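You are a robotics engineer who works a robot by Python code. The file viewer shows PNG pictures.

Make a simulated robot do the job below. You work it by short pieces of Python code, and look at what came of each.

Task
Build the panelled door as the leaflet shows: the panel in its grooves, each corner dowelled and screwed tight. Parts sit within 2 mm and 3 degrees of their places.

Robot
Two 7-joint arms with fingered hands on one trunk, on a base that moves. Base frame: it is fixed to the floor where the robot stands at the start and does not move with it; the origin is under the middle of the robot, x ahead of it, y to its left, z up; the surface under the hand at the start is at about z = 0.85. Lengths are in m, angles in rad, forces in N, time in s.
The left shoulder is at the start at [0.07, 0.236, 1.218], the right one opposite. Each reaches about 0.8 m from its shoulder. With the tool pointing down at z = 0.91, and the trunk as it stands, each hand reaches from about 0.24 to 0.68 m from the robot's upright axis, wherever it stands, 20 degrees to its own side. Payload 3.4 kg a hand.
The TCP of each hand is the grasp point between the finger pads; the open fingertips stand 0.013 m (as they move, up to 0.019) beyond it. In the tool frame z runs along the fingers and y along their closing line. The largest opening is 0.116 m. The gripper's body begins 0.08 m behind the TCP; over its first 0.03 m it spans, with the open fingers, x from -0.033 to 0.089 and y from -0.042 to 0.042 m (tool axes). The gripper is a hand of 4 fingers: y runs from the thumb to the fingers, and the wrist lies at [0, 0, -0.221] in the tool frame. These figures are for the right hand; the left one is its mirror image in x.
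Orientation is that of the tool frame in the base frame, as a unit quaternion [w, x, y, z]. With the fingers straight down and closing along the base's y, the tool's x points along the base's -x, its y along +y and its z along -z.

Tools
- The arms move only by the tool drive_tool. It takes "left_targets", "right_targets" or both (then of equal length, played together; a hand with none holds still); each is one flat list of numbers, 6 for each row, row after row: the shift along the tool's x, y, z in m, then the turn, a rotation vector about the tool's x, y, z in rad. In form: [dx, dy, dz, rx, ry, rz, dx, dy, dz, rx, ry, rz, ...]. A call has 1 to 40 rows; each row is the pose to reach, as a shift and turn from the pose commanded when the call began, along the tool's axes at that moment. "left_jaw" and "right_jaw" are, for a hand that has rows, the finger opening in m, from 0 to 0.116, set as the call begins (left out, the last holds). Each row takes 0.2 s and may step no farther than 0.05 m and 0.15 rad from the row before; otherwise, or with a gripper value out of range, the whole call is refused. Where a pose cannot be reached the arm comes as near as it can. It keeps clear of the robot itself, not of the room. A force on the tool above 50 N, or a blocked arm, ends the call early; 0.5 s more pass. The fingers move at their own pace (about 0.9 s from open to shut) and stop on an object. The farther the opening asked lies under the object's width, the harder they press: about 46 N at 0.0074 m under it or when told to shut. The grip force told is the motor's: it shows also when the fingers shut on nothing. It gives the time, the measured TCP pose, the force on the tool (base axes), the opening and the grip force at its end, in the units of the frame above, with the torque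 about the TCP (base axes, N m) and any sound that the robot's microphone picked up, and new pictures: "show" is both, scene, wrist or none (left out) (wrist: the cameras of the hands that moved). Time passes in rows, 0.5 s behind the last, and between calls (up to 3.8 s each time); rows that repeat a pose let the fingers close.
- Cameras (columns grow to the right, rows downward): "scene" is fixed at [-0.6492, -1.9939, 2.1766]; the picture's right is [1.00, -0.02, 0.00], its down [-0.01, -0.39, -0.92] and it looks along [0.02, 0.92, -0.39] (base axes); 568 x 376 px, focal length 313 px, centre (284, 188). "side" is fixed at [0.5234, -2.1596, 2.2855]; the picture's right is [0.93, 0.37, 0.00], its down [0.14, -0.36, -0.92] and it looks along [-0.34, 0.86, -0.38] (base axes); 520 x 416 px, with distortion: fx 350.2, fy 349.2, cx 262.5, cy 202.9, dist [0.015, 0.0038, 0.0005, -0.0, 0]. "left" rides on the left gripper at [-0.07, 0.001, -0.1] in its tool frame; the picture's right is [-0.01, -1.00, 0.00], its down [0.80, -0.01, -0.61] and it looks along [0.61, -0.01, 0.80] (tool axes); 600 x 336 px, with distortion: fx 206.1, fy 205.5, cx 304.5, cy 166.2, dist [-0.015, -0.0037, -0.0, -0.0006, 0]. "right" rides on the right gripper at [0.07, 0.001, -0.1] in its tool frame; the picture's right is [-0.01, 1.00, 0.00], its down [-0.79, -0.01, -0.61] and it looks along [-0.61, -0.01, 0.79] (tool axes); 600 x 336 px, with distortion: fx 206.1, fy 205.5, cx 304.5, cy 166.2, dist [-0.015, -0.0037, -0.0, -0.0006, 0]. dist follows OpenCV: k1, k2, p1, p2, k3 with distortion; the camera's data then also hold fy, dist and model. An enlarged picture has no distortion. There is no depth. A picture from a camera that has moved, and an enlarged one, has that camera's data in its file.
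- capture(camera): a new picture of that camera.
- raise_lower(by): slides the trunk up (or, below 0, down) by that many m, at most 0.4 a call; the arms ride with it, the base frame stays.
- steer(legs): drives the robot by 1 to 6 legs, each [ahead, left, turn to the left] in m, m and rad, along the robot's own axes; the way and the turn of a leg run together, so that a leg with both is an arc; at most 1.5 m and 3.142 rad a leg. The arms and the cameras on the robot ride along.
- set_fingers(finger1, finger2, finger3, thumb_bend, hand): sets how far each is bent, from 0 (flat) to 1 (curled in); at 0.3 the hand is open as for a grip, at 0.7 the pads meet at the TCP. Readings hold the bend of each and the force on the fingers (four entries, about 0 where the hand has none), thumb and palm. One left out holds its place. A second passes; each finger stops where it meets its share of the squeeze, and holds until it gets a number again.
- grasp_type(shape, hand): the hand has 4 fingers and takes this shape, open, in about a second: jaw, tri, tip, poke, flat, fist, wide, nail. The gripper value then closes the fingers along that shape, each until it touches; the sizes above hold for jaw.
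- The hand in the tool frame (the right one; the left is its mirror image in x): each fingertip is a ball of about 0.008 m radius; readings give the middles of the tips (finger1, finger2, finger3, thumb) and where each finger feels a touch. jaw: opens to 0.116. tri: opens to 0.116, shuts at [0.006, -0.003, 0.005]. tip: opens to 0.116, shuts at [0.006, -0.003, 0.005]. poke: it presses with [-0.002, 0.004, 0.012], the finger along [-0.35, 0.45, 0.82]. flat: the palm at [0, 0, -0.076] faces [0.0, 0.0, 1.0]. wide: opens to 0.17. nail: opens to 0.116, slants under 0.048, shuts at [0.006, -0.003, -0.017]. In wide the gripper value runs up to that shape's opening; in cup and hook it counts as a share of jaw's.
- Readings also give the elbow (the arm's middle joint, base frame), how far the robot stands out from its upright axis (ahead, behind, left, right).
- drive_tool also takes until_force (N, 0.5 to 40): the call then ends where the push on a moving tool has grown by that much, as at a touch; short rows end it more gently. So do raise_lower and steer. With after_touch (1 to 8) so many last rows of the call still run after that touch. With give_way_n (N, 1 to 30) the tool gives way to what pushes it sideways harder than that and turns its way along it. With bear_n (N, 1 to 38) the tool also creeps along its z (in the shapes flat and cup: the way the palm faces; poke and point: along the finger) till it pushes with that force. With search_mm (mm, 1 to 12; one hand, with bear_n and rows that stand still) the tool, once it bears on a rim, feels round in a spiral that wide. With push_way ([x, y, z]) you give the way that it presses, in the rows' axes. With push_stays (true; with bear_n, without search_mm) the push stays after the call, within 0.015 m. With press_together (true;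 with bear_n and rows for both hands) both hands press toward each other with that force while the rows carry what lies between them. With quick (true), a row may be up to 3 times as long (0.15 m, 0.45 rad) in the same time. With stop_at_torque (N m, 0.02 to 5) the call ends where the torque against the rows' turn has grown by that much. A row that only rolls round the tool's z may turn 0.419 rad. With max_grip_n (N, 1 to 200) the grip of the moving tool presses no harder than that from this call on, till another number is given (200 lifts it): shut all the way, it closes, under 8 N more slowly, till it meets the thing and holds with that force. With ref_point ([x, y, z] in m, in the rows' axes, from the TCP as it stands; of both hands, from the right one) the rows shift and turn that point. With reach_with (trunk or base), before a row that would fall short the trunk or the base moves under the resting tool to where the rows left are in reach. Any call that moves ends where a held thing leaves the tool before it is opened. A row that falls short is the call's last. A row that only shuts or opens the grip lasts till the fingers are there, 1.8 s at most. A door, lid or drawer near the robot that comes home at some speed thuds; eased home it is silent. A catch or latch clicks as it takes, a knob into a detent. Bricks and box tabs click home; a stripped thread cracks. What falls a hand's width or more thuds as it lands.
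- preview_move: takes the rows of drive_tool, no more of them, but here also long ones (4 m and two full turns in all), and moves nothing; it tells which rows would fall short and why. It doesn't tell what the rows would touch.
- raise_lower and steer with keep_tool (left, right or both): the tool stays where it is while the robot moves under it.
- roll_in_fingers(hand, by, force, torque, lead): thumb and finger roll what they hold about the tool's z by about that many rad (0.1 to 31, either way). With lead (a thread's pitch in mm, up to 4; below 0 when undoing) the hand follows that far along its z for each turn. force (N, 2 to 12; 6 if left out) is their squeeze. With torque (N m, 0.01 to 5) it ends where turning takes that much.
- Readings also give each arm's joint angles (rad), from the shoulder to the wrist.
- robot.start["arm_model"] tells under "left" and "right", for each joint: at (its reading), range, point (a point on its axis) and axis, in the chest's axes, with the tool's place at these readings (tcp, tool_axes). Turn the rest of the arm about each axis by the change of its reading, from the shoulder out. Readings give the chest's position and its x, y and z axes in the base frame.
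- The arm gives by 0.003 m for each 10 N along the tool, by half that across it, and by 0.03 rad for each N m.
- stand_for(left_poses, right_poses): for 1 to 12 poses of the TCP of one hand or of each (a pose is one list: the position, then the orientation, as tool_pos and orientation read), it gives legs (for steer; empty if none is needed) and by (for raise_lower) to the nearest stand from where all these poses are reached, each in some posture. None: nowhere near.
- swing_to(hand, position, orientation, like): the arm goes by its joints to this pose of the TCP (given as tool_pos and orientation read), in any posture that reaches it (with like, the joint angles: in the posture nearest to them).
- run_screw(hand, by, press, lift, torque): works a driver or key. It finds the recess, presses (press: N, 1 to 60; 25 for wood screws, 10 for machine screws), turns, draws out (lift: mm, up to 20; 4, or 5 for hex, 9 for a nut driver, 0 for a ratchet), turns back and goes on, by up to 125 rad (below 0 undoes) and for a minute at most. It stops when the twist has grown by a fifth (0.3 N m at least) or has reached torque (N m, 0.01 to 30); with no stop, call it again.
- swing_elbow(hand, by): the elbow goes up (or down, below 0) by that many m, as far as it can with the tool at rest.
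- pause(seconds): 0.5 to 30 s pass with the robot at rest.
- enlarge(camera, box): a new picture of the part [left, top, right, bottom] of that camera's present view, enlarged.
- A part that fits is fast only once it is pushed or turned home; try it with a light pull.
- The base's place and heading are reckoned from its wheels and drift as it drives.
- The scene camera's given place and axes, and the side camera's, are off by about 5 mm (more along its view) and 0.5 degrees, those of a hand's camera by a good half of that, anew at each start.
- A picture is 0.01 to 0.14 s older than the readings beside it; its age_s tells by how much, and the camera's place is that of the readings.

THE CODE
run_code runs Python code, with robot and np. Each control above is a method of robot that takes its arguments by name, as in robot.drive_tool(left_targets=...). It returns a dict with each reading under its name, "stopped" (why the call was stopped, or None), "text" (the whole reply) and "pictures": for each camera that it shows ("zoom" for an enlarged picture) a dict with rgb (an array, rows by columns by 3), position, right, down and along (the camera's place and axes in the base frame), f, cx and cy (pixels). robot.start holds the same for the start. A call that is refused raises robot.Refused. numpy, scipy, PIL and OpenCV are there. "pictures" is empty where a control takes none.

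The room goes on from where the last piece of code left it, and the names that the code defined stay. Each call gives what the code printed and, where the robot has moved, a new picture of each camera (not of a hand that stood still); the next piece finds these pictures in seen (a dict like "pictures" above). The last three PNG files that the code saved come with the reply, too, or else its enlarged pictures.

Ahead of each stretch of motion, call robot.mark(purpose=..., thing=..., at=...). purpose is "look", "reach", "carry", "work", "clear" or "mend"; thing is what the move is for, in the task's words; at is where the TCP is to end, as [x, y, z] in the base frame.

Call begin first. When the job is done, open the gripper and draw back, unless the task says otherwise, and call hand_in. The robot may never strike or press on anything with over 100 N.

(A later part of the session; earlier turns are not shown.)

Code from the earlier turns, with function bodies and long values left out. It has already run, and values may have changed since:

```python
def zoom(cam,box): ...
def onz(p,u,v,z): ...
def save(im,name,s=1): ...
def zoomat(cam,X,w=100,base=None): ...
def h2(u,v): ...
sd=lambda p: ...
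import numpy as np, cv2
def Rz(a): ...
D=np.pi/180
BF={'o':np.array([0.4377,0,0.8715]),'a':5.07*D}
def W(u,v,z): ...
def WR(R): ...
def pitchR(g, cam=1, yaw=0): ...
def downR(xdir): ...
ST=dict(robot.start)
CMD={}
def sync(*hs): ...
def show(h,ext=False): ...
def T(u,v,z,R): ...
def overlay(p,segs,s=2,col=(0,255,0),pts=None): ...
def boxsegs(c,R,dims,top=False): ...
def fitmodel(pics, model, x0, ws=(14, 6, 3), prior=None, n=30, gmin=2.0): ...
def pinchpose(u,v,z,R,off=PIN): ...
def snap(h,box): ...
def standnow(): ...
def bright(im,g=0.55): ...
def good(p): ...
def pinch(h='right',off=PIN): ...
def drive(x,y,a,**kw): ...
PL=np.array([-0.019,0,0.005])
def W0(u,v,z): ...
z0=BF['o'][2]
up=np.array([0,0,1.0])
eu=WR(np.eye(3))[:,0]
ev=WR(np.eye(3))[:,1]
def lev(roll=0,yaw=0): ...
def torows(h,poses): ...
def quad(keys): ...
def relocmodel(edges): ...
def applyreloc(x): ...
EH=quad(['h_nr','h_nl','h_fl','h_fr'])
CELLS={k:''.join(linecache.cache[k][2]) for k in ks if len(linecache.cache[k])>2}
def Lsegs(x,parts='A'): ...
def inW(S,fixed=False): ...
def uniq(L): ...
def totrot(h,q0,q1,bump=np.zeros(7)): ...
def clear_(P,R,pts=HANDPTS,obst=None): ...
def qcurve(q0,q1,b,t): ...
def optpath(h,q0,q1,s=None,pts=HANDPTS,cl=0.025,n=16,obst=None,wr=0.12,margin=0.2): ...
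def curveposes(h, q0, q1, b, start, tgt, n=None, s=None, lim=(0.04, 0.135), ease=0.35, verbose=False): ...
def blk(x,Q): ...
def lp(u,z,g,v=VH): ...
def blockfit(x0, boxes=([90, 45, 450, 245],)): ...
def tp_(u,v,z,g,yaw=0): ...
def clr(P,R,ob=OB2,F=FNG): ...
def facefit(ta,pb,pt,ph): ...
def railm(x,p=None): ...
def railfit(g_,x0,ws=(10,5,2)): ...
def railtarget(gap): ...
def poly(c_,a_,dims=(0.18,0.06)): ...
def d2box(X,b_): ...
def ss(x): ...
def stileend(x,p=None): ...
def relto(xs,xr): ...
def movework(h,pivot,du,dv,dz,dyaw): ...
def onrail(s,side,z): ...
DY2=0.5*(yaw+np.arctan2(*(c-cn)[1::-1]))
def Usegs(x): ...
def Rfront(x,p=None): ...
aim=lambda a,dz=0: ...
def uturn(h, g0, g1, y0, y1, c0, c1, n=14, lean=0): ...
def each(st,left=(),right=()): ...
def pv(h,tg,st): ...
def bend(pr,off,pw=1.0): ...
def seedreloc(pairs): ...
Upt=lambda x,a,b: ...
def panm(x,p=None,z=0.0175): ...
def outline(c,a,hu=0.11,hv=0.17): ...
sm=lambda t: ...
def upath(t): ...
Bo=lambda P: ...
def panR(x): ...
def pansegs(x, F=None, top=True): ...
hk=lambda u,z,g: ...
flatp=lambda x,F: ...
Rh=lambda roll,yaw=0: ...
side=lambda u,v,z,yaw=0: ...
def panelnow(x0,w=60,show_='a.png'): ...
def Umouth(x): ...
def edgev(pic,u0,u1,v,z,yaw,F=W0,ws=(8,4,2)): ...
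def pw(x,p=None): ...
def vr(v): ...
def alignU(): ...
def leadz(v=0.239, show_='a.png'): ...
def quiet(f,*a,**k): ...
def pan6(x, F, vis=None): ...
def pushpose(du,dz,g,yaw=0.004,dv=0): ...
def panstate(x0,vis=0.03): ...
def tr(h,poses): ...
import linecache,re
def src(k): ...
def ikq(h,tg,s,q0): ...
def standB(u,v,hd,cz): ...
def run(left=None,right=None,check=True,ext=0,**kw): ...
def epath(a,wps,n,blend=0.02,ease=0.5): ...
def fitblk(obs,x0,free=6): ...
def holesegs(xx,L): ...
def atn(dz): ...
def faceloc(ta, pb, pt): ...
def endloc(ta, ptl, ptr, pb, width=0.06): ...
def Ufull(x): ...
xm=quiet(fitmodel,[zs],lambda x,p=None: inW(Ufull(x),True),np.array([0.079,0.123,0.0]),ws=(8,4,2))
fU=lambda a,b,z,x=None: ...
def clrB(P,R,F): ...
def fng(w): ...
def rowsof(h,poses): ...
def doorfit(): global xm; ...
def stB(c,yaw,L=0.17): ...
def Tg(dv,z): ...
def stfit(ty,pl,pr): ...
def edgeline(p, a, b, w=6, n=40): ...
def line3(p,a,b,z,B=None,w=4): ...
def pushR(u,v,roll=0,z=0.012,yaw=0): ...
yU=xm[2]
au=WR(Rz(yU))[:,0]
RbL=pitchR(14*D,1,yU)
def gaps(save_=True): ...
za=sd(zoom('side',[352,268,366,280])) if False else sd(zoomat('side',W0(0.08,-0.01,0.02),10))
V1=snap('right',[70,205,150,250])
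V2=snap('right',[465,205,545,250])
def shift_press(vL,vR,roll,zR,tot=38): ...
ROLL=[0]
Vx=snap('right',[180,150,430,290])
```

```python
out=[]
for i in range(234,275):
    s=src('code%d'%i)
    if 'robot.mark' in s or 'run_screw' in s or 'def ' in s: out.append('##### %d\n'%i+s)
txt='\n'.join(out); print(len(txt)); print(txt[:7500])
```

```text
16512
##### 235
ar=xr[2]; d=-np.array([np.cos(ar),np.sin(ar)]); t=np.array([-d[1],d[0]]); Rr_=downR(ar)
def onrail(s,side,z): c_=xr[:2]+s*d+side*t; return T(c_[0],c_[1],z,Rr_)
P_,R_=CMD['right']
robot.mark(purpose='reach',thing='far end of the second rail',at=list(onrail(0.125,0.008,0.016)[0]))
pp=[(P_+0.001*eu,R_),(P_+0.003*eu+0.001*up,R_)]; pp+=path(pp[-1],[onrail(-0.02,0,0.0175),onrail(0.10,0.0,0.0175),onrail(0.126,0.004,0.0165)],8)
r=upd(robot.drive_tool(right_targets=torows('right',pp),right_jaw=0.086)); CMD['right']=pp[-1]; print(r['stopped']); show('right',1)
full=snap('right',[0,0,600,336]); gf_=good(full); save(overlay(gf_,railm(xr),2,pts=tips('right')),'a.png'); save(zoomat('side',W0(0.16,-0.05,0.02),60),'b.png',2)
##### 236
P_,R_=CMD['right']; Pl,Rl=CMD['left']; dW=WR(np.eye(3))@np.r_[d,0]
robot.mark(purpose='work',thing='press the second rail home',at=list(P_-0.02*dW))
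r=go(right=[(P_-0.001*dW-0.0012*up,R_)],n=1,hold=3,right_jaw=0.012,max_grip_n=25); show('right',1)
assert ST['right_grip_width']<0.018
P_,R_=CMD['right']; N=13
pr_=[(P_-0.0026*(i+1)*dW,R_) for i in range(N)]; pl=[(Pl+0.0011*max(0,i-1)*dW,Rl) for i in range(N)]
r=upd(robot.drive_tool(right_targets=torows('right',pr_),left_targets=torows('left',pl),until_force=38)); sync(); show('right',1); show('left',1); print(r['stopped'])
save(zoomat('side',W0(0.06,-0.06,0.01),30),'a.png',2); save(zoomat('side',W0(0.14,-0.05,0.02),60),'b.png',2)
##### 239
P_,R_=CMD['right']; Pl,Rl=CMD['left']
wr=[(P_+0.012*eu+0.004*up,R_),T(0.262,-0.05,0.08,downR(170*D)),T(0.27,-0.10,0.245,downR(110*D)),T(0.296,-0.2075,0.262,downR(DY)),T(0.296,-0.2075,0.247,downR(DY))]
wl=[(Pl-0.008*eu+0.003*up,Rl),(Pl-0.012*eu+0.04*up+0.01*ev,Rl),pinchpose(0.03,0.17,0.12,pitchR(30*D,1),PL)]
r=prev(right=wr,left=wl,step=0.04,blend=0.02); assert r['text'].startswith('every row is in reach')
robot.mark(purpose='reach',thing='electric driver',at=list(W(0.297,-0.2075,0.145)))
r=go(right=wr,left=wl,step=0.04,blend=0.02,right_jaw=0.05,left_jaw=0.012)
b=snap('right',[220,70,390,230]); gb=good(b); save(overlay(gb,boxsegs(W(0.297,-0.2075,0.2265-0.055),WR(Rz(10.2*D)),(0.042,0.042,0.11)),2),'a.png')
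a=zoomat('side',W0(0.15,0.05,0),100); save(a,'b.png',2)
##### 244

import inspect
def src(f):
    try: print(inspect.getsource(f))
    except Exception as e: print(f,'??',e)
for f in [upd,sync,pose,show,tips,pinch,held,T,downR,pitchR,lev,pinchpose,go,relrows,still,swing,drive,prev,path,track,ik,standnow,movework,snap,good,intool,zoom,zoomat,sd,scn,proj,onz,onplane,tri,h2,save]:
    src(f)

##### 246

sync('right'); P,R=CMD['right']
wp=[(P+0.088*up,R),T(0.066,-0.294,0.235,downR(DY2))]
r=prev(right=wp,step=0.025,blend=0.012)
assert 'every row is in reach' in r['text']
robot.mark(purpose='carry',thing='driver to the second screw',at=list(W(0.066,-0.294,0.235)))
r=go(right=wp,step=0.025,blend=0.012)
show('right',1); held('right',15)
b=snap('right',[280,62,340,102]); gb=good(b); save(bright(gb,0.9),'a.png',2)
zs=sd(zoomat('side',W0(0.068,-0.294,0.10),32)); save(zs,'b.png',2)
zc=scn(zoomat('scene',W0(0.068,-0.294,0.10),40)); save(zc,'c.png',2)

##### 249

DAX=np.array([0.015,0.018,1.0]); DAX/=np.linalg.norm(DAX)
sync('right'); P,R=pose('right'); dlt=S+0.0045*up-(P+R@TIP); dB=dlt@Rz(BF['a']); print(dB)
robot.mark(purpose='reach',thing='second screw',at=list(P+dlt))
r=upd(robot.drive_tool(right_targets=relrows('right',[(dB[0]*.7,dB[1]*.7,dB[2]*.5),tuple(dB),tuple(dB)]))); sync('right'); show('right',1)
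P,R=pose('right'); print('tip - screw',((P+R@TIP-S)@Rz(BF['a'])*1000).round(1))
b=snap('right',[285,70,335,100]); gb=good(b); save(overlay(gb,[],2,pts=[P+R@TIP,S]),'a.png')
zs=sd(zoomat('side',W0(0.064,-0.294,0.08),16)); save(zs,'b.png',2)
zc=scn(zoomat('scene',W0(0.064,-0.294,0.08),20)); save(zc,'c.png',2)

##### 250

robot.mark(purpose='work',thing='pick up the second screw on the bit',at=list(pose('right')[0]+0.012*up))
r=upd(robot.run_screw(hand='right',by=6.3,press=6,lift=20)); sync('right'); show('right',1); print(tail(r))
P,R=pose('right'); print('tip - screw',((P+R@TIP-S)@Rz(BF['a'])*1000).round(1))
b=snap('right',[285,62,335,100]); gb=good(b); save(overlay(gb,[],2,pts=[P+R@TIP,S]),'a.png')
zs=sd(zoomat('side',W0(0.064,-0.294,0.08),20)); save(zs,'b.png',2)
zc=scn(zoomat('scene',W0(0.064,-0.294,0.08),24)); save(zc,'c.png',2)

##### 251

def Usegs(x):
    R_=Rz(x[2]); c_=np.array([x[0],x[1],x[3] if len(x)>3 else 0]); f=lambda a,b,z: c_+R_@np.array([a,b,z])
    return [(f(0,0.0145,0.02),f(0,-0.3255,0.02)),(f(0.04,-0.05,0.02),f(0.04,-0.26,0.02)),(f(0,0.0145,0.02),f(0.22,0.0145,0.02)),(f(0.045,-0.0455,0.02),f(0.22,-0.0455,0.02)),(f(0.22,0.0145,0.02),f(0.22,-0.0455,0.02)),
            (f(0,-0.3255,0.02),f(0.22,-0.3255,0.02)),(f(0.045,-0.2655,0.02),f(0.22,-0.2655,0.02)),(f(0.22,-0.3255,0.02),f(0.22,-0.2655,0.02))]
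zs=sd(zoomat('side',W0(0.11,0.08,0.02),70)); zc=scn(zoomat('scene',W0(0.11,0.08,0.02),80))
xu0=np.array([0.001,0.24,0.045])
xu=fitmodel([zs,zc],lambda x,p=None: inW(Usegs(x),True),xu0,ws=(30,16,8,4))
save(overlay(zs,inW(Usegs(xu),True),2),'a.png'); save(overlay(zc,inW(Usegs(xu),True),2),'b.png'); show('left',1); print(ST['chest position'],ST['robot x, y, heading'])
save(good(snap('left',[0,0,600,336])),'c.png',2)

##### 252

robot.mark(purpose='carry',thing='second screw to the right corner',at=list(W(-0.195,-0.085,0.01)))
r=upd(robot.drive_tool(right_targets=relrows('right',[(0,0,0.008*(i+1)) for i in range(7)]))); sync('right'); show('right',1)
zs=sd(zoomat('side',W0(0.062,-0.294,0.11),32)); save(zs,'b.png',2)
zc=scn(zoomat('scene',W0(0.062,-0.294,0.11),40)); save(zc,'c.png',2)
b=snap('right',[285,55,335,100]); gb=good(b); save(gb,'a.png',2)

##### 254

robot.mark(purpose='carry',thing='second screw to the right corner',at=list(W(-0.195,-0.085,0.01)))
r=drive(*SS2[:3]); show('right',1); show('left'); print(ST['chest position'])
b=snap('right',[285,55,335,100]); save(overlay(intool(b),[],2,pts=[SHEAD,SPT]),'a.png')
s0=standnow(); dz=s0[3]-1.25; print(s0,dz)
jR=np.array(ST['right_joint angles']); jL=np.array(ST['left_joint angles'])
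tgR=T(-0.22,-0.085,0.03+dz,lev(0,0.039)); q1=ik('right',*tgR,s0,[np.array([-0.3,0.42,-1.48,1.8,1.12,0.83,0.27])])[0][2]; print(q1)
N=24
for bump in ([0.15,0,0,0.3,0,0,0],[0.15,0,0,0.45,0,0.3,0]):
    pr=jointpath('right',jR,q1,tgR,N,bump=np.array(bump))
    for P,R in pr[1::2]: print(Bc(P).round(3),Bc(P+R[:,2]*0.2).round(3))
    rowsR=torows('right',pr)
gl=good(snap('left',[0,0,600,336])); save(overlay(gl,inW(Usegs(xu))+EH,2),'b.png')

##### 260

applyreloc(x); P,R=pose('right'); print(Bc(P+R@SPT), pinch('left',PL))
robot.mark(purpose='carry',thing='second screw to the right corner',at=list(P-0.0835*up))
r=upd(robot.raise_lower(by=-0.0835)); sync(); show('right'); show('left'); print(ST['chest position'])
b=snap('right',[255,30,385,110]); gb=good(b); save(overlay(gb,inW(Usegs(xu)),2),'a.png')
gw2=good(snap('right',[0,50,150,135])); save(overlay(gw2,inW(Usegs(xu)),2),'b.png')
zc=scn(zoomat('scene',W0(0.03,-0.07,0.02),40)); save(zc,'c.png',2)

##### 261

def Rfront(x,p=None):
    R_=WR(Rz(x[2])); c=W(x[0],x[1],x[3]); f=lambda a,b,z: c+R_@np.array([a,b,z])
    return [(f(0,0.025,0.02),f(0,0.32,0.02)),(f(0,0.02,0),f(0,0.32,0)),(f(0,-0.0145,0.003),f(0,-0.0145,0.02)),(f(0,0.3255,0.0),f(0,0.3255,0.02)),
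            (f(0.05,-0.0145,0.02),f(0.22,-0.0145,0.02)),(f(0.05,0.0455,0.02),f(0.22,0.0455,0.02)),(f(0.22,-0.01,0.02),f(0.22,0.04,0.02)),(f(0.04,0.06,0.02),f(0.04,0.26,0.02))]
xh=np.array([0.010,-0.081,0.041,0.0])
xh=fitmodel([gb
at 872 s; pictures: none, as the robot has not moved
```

```python
t2=''
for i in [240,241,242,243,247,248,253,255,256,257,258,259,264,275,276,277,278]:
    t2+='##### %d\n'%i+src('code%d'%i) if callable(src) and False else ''
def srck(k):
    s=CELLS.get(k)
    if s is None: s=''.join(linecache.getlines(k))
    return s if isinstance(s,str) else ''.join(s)
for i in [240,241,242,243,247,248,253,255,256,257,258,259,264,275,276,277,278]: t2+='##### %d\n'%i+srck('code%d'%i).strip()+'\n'
print(len(t2)); print(t2[:7800])
```

```text
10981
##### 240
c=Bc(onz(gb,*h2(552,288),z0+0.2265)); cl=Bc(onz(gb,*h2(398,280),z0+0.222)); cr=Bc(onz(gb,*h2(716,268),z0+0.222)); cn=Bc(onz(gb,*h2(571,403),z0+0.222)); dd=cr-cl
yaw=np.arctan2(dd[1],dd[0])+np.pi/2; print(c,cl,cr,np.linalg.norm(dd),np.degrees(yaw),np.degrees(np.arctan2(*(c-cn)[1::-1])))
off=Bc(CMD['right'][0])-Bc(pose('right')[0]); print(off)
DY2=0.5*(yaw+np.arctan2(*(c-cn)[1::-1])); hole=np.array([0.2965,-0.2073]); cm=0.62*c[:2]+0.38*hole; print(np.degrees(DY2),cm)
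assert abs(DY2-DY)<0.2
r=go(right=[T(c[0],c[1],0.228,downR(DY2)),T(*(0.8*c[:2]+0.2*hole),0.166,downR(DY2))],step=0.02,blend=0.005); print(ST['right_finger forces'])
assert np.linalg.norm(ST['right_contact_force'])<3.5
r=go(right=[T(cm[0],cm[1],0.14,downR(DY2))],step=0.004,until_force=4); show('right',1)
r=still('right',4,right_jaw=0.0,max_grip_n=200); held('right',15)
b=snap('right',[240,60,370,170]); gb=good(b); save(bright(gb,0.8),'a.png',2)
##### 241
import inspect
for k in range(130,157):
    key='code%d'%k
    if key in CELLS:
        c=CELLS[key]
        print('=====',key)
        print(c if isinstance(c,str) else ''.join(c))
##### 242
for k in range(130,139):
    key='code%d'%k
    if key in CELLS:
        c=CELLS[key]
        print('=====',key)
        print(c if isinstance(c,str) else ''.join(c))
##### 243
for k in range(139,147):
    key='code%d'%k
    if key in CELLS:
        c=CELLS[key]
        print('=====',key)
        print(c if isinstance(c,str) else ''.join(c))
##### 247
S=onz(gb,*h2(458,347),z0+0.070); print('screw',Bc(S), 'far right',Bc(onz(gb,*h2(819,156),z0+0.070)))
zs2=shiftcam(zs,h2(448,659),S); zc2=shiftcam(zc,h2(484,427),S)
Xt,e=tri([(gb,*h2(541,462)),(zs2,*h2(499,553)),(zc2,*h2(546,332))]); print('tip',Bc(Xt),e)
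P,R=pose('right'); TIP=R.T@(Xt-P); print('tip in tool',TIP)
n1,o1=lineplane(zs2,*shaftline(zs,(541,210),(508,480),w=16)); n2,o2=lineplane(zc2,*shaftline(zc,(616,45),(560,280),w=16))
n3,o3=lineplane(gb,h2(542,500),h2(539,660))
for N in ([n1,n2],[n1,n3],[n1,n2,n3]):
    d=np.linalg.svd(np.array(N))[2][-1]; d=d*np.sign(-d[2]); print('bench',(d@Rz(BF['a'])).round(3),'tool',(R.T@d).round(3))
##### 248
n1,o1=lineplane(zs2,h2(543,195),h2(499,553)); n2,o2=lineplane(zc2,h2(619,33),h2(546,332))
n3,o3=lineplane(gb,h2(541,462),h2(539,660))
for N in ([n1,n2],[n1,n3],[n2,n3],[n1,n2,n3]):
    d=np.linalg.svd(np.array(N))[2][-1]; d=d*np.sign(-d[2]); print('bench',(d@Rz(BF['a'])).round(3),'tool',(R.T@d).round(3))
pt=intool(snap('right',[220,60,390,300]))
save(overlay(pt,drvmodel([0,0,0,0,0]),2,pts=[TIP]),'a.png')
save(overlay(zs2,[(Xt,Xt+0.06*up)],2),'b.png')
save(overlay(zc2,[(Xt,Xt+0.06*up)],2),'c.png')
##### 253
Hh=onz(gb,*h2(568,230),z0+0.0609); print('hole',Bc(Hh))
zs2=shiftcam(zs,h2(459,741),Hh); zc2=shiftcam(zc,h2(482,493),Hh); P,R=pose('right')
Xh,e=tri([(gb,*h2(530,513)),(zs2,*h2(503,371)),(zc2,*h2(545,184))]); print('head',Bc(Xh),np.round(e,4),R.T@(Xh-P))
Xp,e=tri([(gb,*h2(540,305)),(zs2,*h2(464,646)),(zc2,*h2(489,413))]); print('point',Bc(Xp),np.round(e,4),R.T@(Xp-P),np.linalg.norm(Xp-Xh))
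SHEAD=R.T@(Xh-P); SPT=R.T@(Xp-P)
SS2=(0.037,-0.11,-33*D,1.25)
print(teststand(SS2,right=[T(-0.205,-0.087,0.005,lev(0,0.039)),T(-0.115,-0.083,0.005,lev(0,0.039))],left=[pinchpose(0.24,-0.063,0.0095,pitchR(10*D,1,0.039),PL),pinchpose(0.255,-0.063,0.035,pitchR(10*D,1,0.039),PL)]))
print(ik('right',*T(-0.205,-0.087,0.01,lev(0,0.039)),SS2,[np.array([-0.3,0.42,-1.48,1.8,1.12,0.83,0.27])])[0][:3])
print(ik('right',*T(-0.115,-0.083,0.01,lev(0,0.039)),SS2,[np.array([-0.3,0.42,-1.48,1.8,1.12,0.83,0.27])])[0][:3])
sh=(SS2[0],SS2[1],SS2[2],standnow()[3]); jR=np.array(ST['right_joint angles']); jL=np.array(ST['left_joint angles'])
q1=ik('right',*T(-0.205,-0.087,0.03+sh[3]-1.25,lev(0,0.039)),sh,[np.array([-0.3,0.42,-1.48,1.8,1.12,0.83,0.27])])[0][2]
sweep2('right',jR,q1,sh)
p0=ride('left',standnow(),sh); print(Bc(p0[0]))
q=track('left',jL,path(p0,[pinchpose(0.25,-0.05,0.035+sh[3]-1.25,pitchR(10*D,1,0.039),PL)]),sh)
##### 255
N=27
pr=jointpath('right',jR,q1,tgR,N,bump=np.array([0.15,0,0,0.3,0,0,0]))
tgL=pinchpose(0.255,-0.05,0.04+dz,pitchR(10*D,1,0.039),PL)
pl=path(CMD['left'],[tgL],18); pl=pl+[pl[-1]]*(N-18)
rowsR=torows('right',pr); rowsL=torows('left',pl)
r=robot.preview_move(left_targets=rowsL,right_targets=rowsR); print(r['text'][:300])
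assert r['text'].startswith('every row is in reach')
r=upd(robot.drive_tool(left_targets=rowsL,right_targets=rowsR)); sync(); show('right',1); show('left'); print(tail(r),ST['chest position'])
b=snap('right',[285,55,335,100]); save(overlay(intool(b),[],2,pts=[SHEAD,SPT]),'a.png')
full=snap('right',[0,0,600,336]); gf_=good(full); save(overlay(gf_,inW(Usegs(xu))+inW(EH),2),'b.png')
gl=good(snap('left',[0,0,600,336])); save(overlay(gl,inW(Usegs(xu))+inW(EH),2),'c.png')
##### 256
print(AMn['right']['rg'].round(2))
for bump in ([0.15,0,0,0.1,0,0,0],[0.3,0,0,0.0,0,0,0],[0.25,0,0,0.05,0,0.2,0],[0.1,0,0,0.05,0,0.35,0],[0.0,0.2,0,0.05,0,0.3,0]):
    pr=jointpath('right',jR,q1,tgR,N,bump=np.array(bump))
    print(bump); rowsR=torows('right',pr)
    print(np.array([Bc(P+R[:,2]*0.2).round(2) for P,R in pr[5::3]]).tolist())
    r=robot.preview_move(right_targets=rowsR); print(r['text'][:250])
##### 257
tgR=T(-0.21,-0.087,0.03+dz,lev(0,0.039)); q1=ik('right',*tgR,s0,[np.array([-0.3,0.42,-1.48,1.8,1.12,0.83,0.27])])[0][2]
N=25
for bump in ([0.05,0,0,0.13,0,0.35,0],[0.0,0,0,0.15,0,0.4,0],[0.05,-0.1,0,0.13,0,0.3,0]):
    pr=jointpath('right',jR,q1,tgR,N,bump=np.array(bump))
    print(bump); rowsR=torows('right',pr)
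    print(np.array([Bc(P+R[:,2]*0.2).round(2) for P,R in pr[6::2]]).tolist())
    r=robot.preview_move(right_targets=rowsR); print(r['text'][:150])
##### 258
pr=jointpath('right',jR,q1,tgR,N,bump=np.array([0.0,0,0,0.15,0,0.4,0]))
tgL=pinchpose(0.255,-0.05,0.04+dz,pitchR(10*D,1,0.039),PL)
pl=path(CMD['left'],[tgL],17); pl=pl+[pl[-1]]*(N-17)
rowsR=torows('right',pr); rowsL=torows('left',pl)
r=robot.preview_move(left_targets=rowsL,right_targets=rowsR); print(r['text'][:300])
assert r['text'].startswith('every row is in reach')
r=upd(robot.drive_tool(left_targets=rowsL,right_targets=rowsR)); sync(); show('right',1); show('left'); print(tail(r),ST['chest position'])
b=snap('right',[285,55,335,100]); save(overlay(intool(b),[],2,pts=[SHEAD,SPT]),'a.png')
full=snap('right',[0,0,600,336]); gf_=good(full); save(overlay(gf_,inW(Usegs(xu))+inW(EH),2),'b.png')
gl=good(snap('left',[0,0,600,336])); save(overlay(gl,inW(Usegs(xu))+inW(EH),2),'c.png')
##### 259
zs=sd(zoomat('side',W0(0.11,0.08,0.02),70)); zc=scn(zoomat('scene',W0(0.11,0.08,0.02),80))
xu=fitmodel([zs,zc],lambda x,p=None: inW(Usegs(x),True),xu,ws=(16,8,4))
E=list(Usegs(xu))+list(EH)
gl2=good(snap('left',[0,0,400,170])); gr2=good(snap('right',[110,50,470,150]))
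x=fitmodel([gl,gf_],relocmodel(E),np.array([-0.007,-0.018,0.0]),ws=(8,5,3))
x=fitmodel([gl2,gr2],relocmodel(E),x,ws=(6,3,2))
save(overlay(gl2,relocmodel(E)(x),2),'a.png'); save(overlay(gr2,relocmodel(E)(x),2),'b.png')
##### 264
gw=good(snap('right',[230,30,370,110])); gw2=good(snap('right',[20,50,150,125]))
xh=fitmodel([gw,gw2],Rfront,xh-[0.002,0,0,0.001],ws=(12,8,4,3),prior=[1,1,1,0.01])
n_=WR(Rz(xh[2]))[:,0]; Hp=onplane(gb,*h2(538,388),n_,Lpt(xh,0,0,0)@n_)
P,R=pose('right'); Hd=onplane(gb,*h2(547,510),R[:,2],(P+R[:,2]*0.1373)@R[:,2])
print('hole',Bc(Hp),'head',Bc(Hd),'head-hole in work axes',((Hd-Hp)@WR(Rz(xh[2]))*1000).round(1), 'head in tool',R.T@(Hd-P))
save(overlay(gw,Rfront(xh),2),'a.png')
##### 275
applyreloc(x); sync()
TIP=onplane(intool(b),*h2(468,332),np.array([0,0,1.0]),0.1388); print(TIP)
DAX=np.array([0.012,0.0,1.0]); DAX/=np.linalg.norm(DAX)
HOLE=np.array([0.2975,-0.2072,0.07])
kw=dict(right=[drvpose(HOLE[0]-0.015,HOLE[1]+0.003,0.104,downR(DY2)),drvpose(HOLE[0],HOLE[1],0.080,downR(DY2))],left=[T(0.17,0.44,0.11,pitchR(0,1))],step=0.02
at 872 s; pictures: none, as the robot has not moved
```

```python
sn=standnow(); print(sn)
qR_=np.array(ST['right_joint angles']); qL_=np.array(ST['left_joint angles'])
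TD={'hi':T(0.298,-0.2076,0.262,downR(DY2)),'lo':T(0.298,-0.2076,0.144,downR(DY2)),'sfm':T(0.097,-0.238,0.21,downR(DY2)),'sfm_hi':T(0.097,-0.238,0.29,downR(DY2)),'sfr':T(0.091,-0.298,0.21,downR(DY2))}
for u,v,hd,cz in [(-0.275,0.118,8,1.25),(-0.275,0.118,8,1.335),(-0.275,0.118,14,1.335),(-0.28,0.06,8,1.335),(-0.28,0.06,0,1.335),(-0.28,0.0,0,1.335),(-0.30,0.0,14,1.335)]:
    st=standB(u,v,hd,cz); print((u,v,hd,cz),{k:(lambda r:(r[1] if r[0] else -1,float(r[2][3]),float(r[2][5])))(ikq('right',t,st,[1.0,1.2,-1.0,1.6,1.5,-1.5,0.8])) for k,t in TD.items()})
def screwstand(u,v,dx=-0.417,dy=-0.037,hd=-33,cz=1.25): p=W(u,v,0); return (p[0]+dx,p[1]+dy,hd*D,cz)
qlev=np.array([-0.3,0.42,-1.48,1.8,1.12,0.83,0.27])
for dx,dy,hd in [(-0.417,-0.037,-33),(-0.40,-0.037,-33),(-0.40,-0.037,-38),(-0.39,-0.03,-40),(-0.40,-0.06,-38)]:
    st=screwstand(0.01,0.24,dx,dy,hd)
    print((dx,dy,hd),'L',[(lambda r:(int(r[0]),float(r[2][3])))(ikq('left',pinchpose(0.01+0.272,0.233,0.009,pitchR(g_*D,1,0),PL),st,qL_)) for g_ in (10,14,18)],'R',[(lambda r:(r[1] if r[0] else -1,r[2]))(ikq('right',T(0.01+a_,0.24,0.01,lev(0,0)),st,qlev)) for a_ in(-0.22,-0.135)])
```

```text
(0.1527, 0.0863, -0.218, 1.2522)
(-0.275, 0.118, 8, 1.25) {'hi': (0.32, 1.31, -1.69), 'lo': (0.48, 1.38, -1.53), 'sfm': (0.28, 2.24, -1.38), 'sfm_hi': (0.37, 2.14, -1.54), 'sfr': (0.38, 2.13, -1.41)}
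(-0.275, 0.118, 8, 1.335) {'hi': (0.46, 1.38, -1.55), 'lo': (0.63, 1.32, -1.38), 'sfm': (0.27, 2.25, -1.2), 'sfm_hi': (0.27, 2.24, -1.37), 'sfr': (0.37, 2.14, -1.22)}
(-0.275, 0.118, 14, 1.335) {'hi': (0.42, 1.5, -1.58), 'lo': (0.65, 1.44, -1.36), 'sfm': (0.21, 2.31, -1.23), 'sfm_hi': (0.22, 2.3, -1.43), 'sfr': (0.33, 2.18, -1.24)}
(-0.28, 0.06, 8, 1.335) {'hi': (0.47, 1.4, -1.53), 'lo': (0.62, 1.34, -1.38), 'sfm': (0.2, 2.31, -1.26), 'sfm_hi': (0.21, 2.3, -1.35), 'sfr': (0.27, 2.25, -1.2)}
(-0.28, 0.06, 0, 1.335) {'hi': (0.49, 1.2, -1.52), 'lo': (0.63, 1.13, -1.38), 'sfm': (0.32, 2.2, -1.49), 'sfm_hi': (0.32, 2.19, -1.65), 'sfr': (0.36, 2.15, -1.49)}
(-0.28, 0.0, 0, 1.335) {'hi': (0.5, 1.2, -1.51), 'lo': (0.62, 1.13, -1.38), 'sfm': (0.29, 2.22, -1.48), 'sfm_hi': (0.3, 2.22, -1.58), 'sfr': (0.29, 2.22, -1.5)}
(-0.3, 0.0, 14, 1.335) {'hi': (0.44, 1.43, -1.56), 'lo': (0.62, 1.37, -1.39), 'sfm': (0.16, 2.36, -1.32), 'sfm_hi': (0.17, 2.35, -1.34), 'sfr': (0.18, 2.33, -1.2)}
(-0.417, -0.037, -33) L [(1, 1.17), (1, 1.27), (1, 1.36)] R [(0.73, array([-0.3 ,  0.33, -1.5 ,  1.62,  1.07,  0.95,  0.35])), (0.56, array([-0.18,  0.16, -1.44,  1.51,  1.2 ,  0.84,  0.32]))]
(-0.4, -0.037, -33) L [(1, 1.29), (1, 1.37), (1, 1.45)] R [(0.76, array([-0.32,  0.36, -1.52,  1.63,  1.05,  0.98,  0.36])), (0.59, array([-0.21,  0.19, -1.45,  1.54,  1.17,  0.86,  0.32]))]
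(-0.4, -0.037, -38) L [(1, 1.39), (1, 1.47), (1, 1.54)] R [(0.77, array([-0.31,  0.37, -1.52,  1.64,  1.02,  0.9 ,  0.38])), (0.58, array([-0.21,  0.18, -1.46,  1.53,  1.13,  0.78,  0.34]))]
(-0.39, -0.03, -40) L [(1, 1.47), (1, 1.55), (1, 1.62)] R [(0.81, array([-0.31,  0.41, -1.53,  1.67,  1.  ,  0.88,  0.41])), (0.62, array([-0.22,  0.21, -1.45,  1.56,  1.1 ,  0.75,  0.36]))]
(-0.4, -0.06, -38) L [(1, 1.41), (1, 1.49), (1, 1.57)] R [(0.7, array([-0.33,  0.3 , -1.54,  1.58,  1.01,  0.92,  0.37])), (0.51, array([-0.22,  0.11, -1.48,  1.46,  1.12,  0.81,  0.34]))]
at 872 s; pictures: none, as the robot has not moved
```

```python
sync(); doorfit(); P_,R_=CMD['right']; Pl,Rl=CMD['left']
mv=(0.010-(xm[0]-0.04))*eu+(0.086-xm[1])*ev; print(mv@Rz(BF['a']))
sq=0.003; ts=[0.5*t+0.5*(3*t*t-2*t**3) for t in np.arange(1,9)/8]
pr_=[(P_+sq*au,R_)]+[(P_+sq*au+mv*t,R_) for t in ts]; pl_=[(Pl-sq*au,Rl)]+[(Pl-sq*au+mv*t,Rl) for t in ts]
pv_=robot.preview_move(left_targets=rowsof('left',pl_),right_targets=rowsof('right',pr_)); print(pv_['text'][:300])
```

```text
mouth [0.0865 0.1257 0.0037]
[-0.0359 -0.0402  0.    ]
every row is in reach
left fingertips at the last pose, as now bent (base frame): [[0.715, -0.038, 0.882], [0.752, -0.035, 0.89], [0.75, -0.007, 0.89], [0.712, -0.01, 0.881]]
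right fingertips at the last pose, as now bent (base frame): [[0.412, -0.037, 0.886], [0.45, -0.034, 0.886], [0.452, -0.062,
at 872 s; pictures: scene, side, a.png
```

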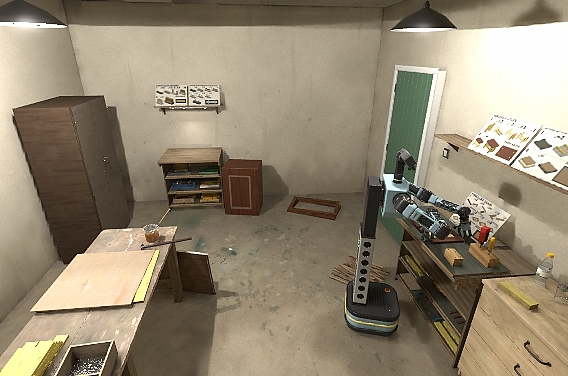

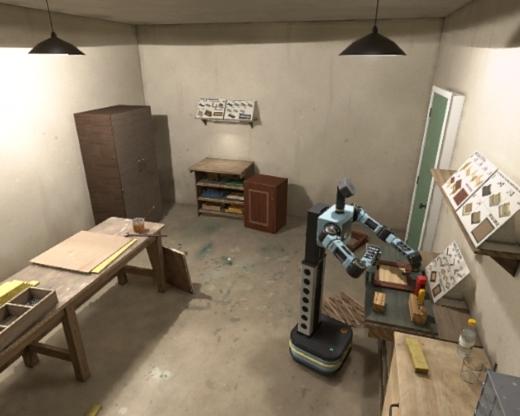

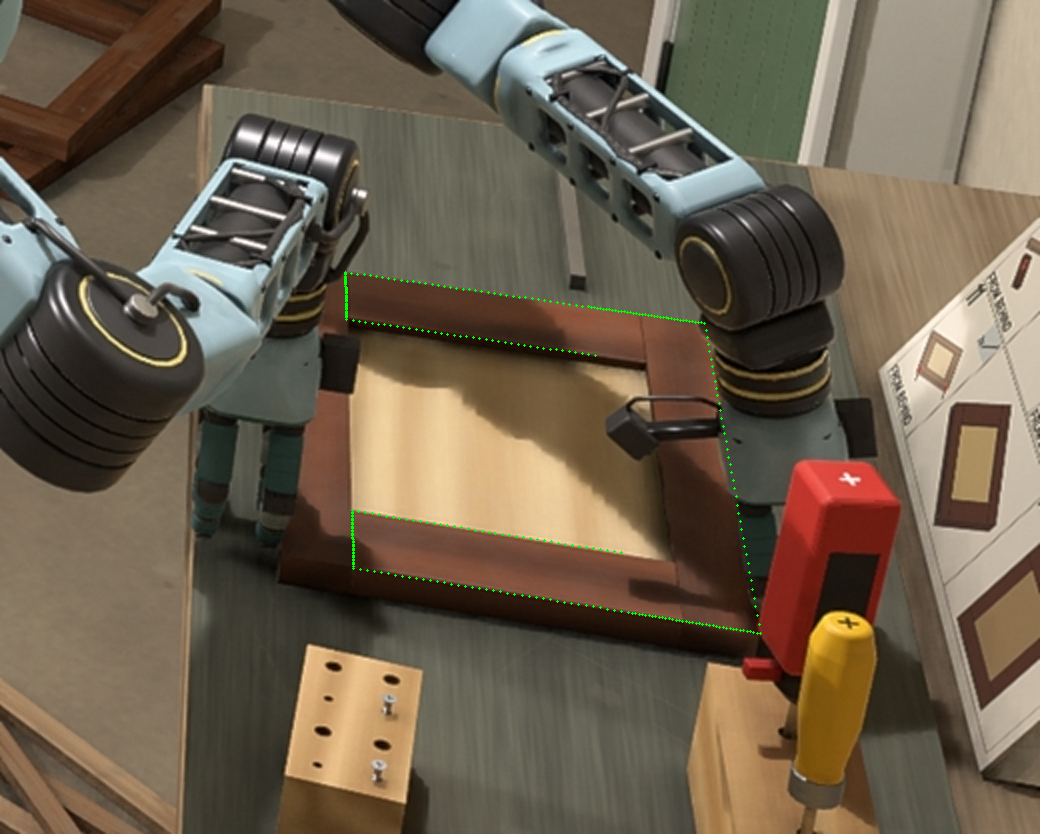

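```python
robot.mark(purpose='carry',thing='door to the front edge, for the screws',at=[float(x) for x in pr_[-1][0]])
r=run(left=pl_,right=pr_)
xm=np.array([0.0505,0.0858,0.0]); 
def Ufull(x):
    R_=Rz(x[2]); f=lambda a,b,z: np.array([x[0],x[1],0])+R_@np.array([a,b,z]); S=[]
    for s in (1,-1): S+=[(f(0,s*0.11,0.02),f(0.15,s*0.11,0.02)),(f(-0.04,s*0.17,0.02),f(0.22,s*0.17,0.02))]
    return S+[(f(0.22,-0.17,0.02),f(0.22,0.17,0.02)),(f(-0.04,-0.17,0.02),f(-0.04,0.17,0.02)),(f(0,-0.11,0.02),f(0,0.11,0.02))]
def doorfit(ws=(8,4,2)):
    global xm
    zs=sd(zoomat('side',W0(0.15,0.08,0.02),90))
    xm=quiet(fitmodel,[zs],lambda x,p=None: inW(Ufull(x),True),np.array(xm),ws=ws); print('mouth',xm.round(4)); save(overlay(zs,inW(Ufull(xm),True),2),'a.png')
doorfit((16,8,4,2))
```

```text
left B [ 0.2964 -0.0405  0.021 ] z [ 0.246  0.    -0.969] x [ 0.969 -0.009  0.246] F [16.1  0.6  5.6] T [-0.01  0.09 -0.08] w 0.0106 gf 0.1 q [ 1.06  0.   -1.15  0.93  0.69 -1.46 -0.44]
   err mm [2.3 0.2 1. ] rot [0.    0.004 0.   ]
right B [-0.0116 -0.0422  0.0182] z [-0.002 -0.006 -1.   ] x [-1.     0.001  0.002] F [-13.2   1.6  -0.7] T [0.   0.01 0.02] w 0.0127 gf 0.1 q [ 1.12  0.64 -1.67  2.21  1.06 -1.51 -0.26]
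   err mm [-2.6  1.6 -1.6] rot [-0.002 -0.004 -0.002]
t 874.4 stopped: None | stops so far: 1, the hardest at 51 N
mouth [ 0.0515  0.0877 -0.0072]
at 874 s; pictures: scene, right, left, side, a.png
```

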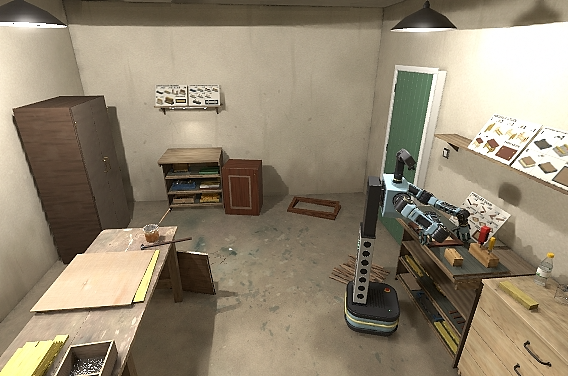

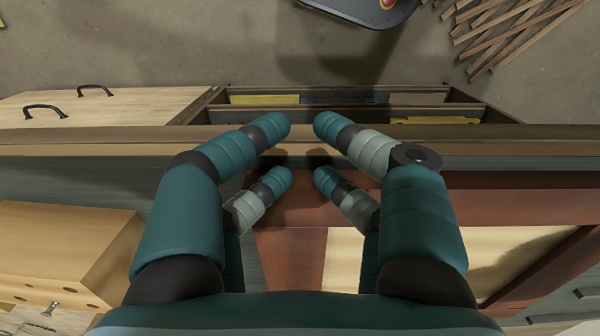

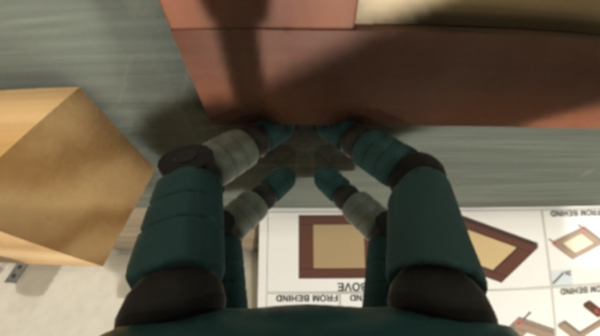

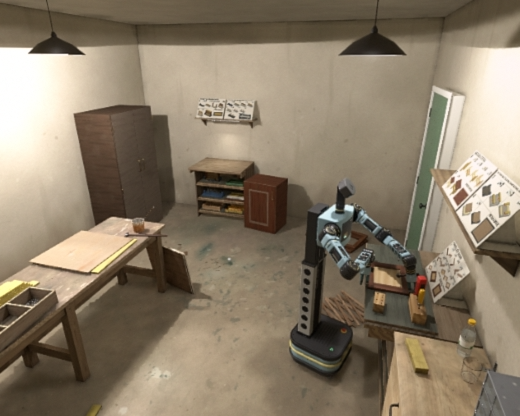

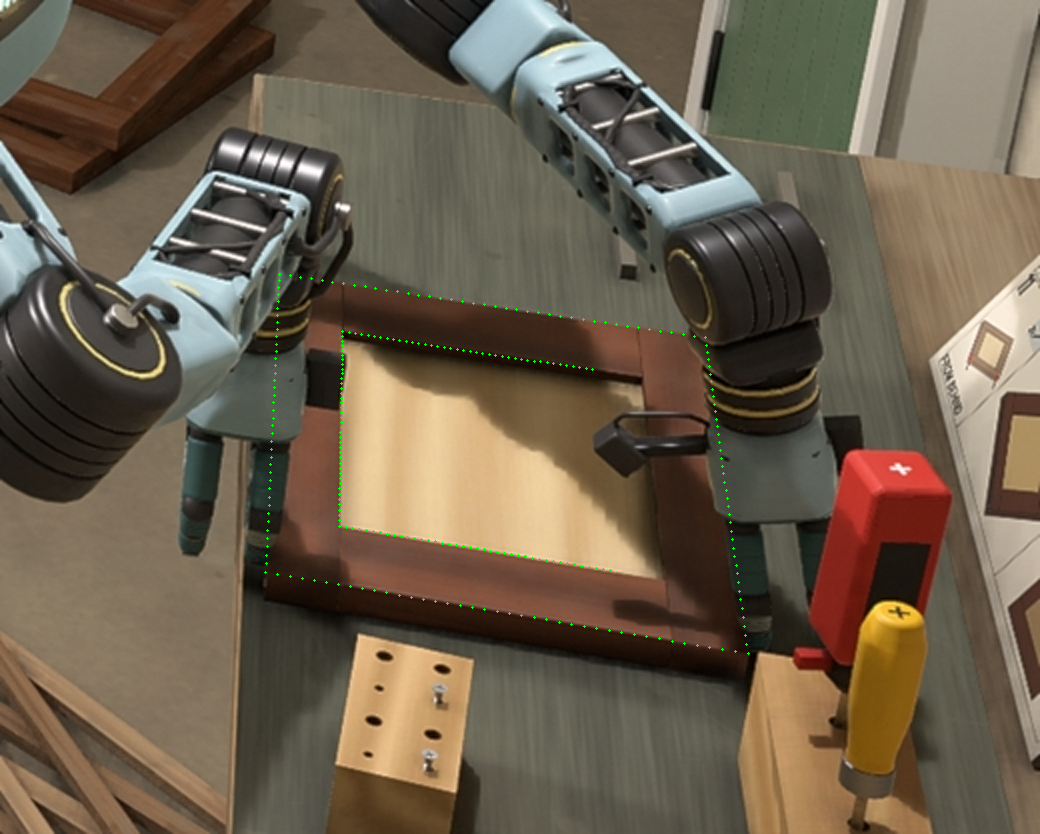

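```python
sync(); P_,R_=CMD['right']; Pl,Rl=CMD['left']
S6=standB(-0.277,0.11,8,standnow()[3])
r1=(P_-0.005*eu+0.002*up,R_); l1=(Pl+0.005*eu+0.002*up,Rl)
pr_=[r1]+epath(r1,[(P_-0.008*eu+0.05*up,R_@Rz(0.2)),T(0.07,-0.19,0.265,downR(DY2-12*D))],18,blend=0.04,ease=0.3)
pl_=[l1]+epath(l1,[(Pl+0.008*eu+0.05*up+0.01*ev,Rl),pinchpose(0.29,0.25,0.09,pitchR(12*D,1,15*D),PL)],16,blend=0.03)
torows('right',pr_); torows('left',pl_)
robot.mark(purpose='reach',thing='electric driver',at=[float(x) for x in W(0.298,-0.2076,0.145)])
r=run(left=pl_,right=pr_,right_jaw=0.05)
if not r['stopped']:
    r=drive(S6[0],S6[1],S6[2]); show('left'); show('right')
    Vx=snap('right',[0,0,600,336]); gx=good(Vx); save(overlay(gx,inW(Ufull(xm)+EH),2),'b.png')
```

```text
right max step 0.023 0.148
left max step 0.026 0.025
left B [0.3042 0.2537 0.0974] z [ 0.199  0.053 -0.979] x [0.946 0.25  0.206] F [-1.2  0.5  0. ] T [-0.02 -0.01 -0.03] w 0.0132 gf 0.1 q [ 0.82  0.92 -0.82  1.78  0.98 -1.69 -0.38]
   err mm [-2.7 -0.9 -1.4] rot [-0.     0.002 -0.003]
right B [ 0.0713 -0.1893  0.2668] z [ 0.013  0.005 -1.   ] x [0.686 0.728 0.013] F [-0.3 -0.3 -0.1] T [ 0.01 -0.01 -0.01] w 0.0502 gf 0.1 q [ 1.63  0.92 -1.28  1.98  1.74 -1.85  1.55]
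   err mm [1.3 0.7 1.8] rot [ 0.005 -0.013 -0.002]
t 879.5 stopped: None | stops so far: 1, the hardest at 51 N
base [0.1464, 0.0765, 0.245] stopped None stops so far: 1, the hardest at 51 N
left B [0.1797 0.4873 0.0981] z [ 0.151  0.133 -0.98 ] x [0.736 0.646 0.201] F [-0.9  0.4  0.1] T [0.02 0.01 0.  ] w 0.0132 gf 0.0 q [ 0.82  0.92 -0.82  1.78  0.98 -1.69 -0.38]
right B [ 0.1683 -0.0129  0.2669] z [ 0.009  0.008 -1.   ] x [0.293 0.956 0.011] F [ 0.3  0.6 -0.6] T [0.01 0.01 0.  ] w 0.0502 gf 0.0 q [ 1.63  0.92 -1.28  1.98  1.74 -1.85  1.55]
at 881 s; pictures: scene, right, left, side, b.png
```

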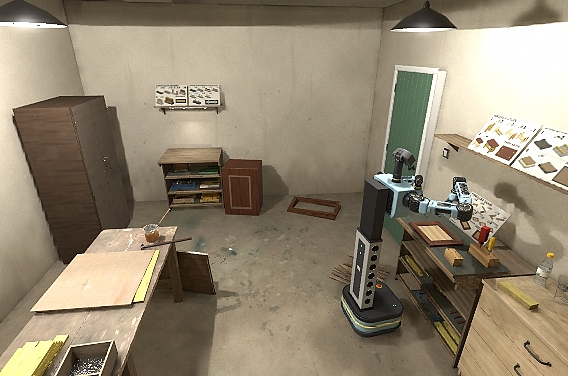

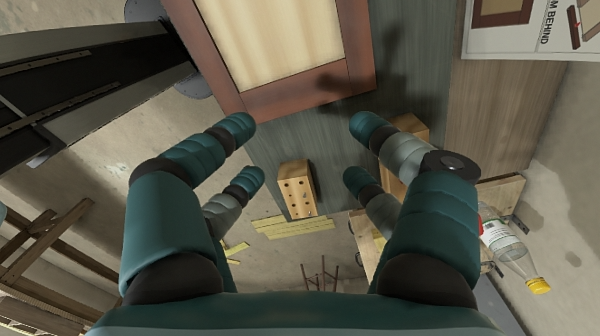

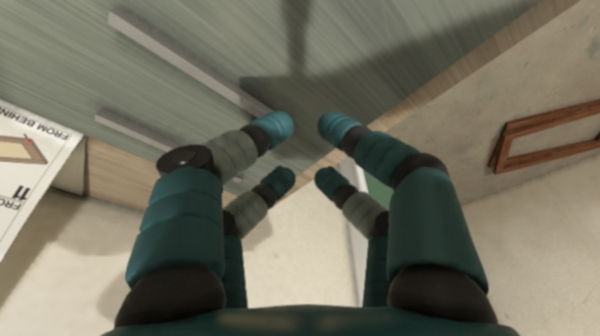

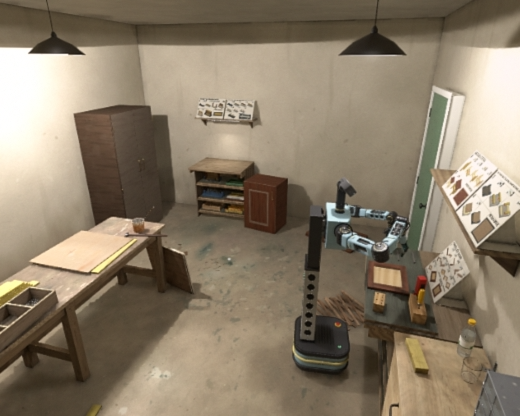

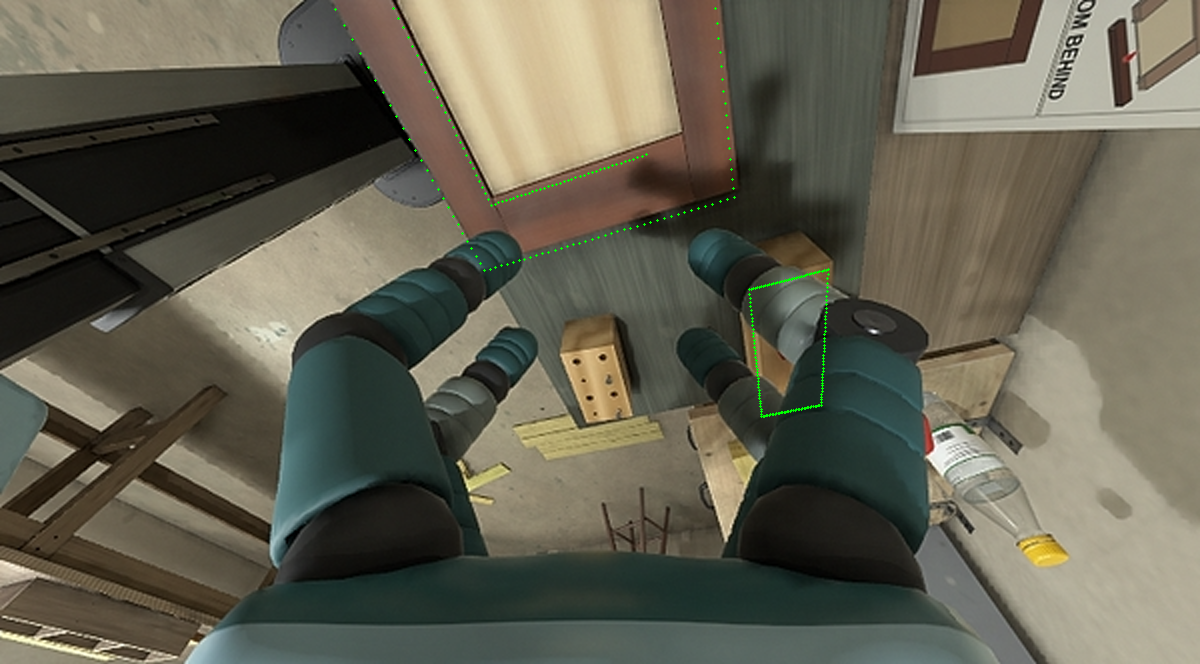

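```python
doorfit()
pairs=[(fU(0.22,-0.17,0.02),onz(gx,*h2(738,190),z0+0.02)),(fU(0,-0.11,0.02),onz(gx,*h2(492,196),z0+0.02)),(fU(0.18,-0.11,0.02),onz(gx,*h2(682,131),z0+0.02)),(np.array([0.0575,-0.188,0.061]),onz(gx,*h2(560,351),z0+0.061))]
x=seedreloc(pairs); E=Ufull(xm)
x=fitmodel([gx],relocmodel(E),x,ws=(4,3,2)); save(overlay(gx,relocmodel(E+EH)(x),2),'b.png'); applyreloc(x); sync()
ps=epath(CMD['right'],[T(0.29,-0.195,0.268,downR(DY2)),T(0.2975,-0.2075,0.25,downR(DY2))],10,blend=0.015,ease=0.7); torows('right',ps)
r=run(right=ps,ext=1)
b=snap('right',[220,70,390,230]); gb=good(b); save(overlay(gb,boxsegs(W(0.2975,-0.2075,0.2265-0.055),WR(Rz(DY2-45*D)),(0.042,0.042,0.11)),2),'c.png')
```

```text
mouth [ 0.0517  0.0881 -0.0068]
seed [ 0.0036  0.0072 -0.0037] 0.0018
fit [ 0.0035  0.0073 -0.0046] n 91 inl 86 med 0.3
BF [0.4399 0.0015 0.8715] 4.7335595813460145
right max step 0.032 0.037
right B [ 0.2958 -0.207   0.2511] z [-0.001  0.002 -1.   ] x [0.517 0.856 0.001] F [0.6 1.  0.7] T [ 0.06 -0.   -0.01] w 0.0502 gf 0.1 q [ 1.63  1.04 -1.34  1.36  1.54 -1.85  1.02]
   tips [[0.0194, 0.032, 0.0053], [-0.0194, 0.0343, 0.0037], [-0.0184, -0.0328, 0.0053], [0.018, -0.0335, 0.0058]] bend [0.53, 0.52, 0.53, 0.53] ff [0.1, 0.0, 0.0, 0.1, 0.0, 0.0]
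   err mm [-1.7  0.5  1.1] rot [0.002 0.001 0.001]
t 884.6 stopped: None | stops so far: 1, the hardest at 51 N
at 885 s; pictures: scene, right, side, a.png, b.png, c.png
```

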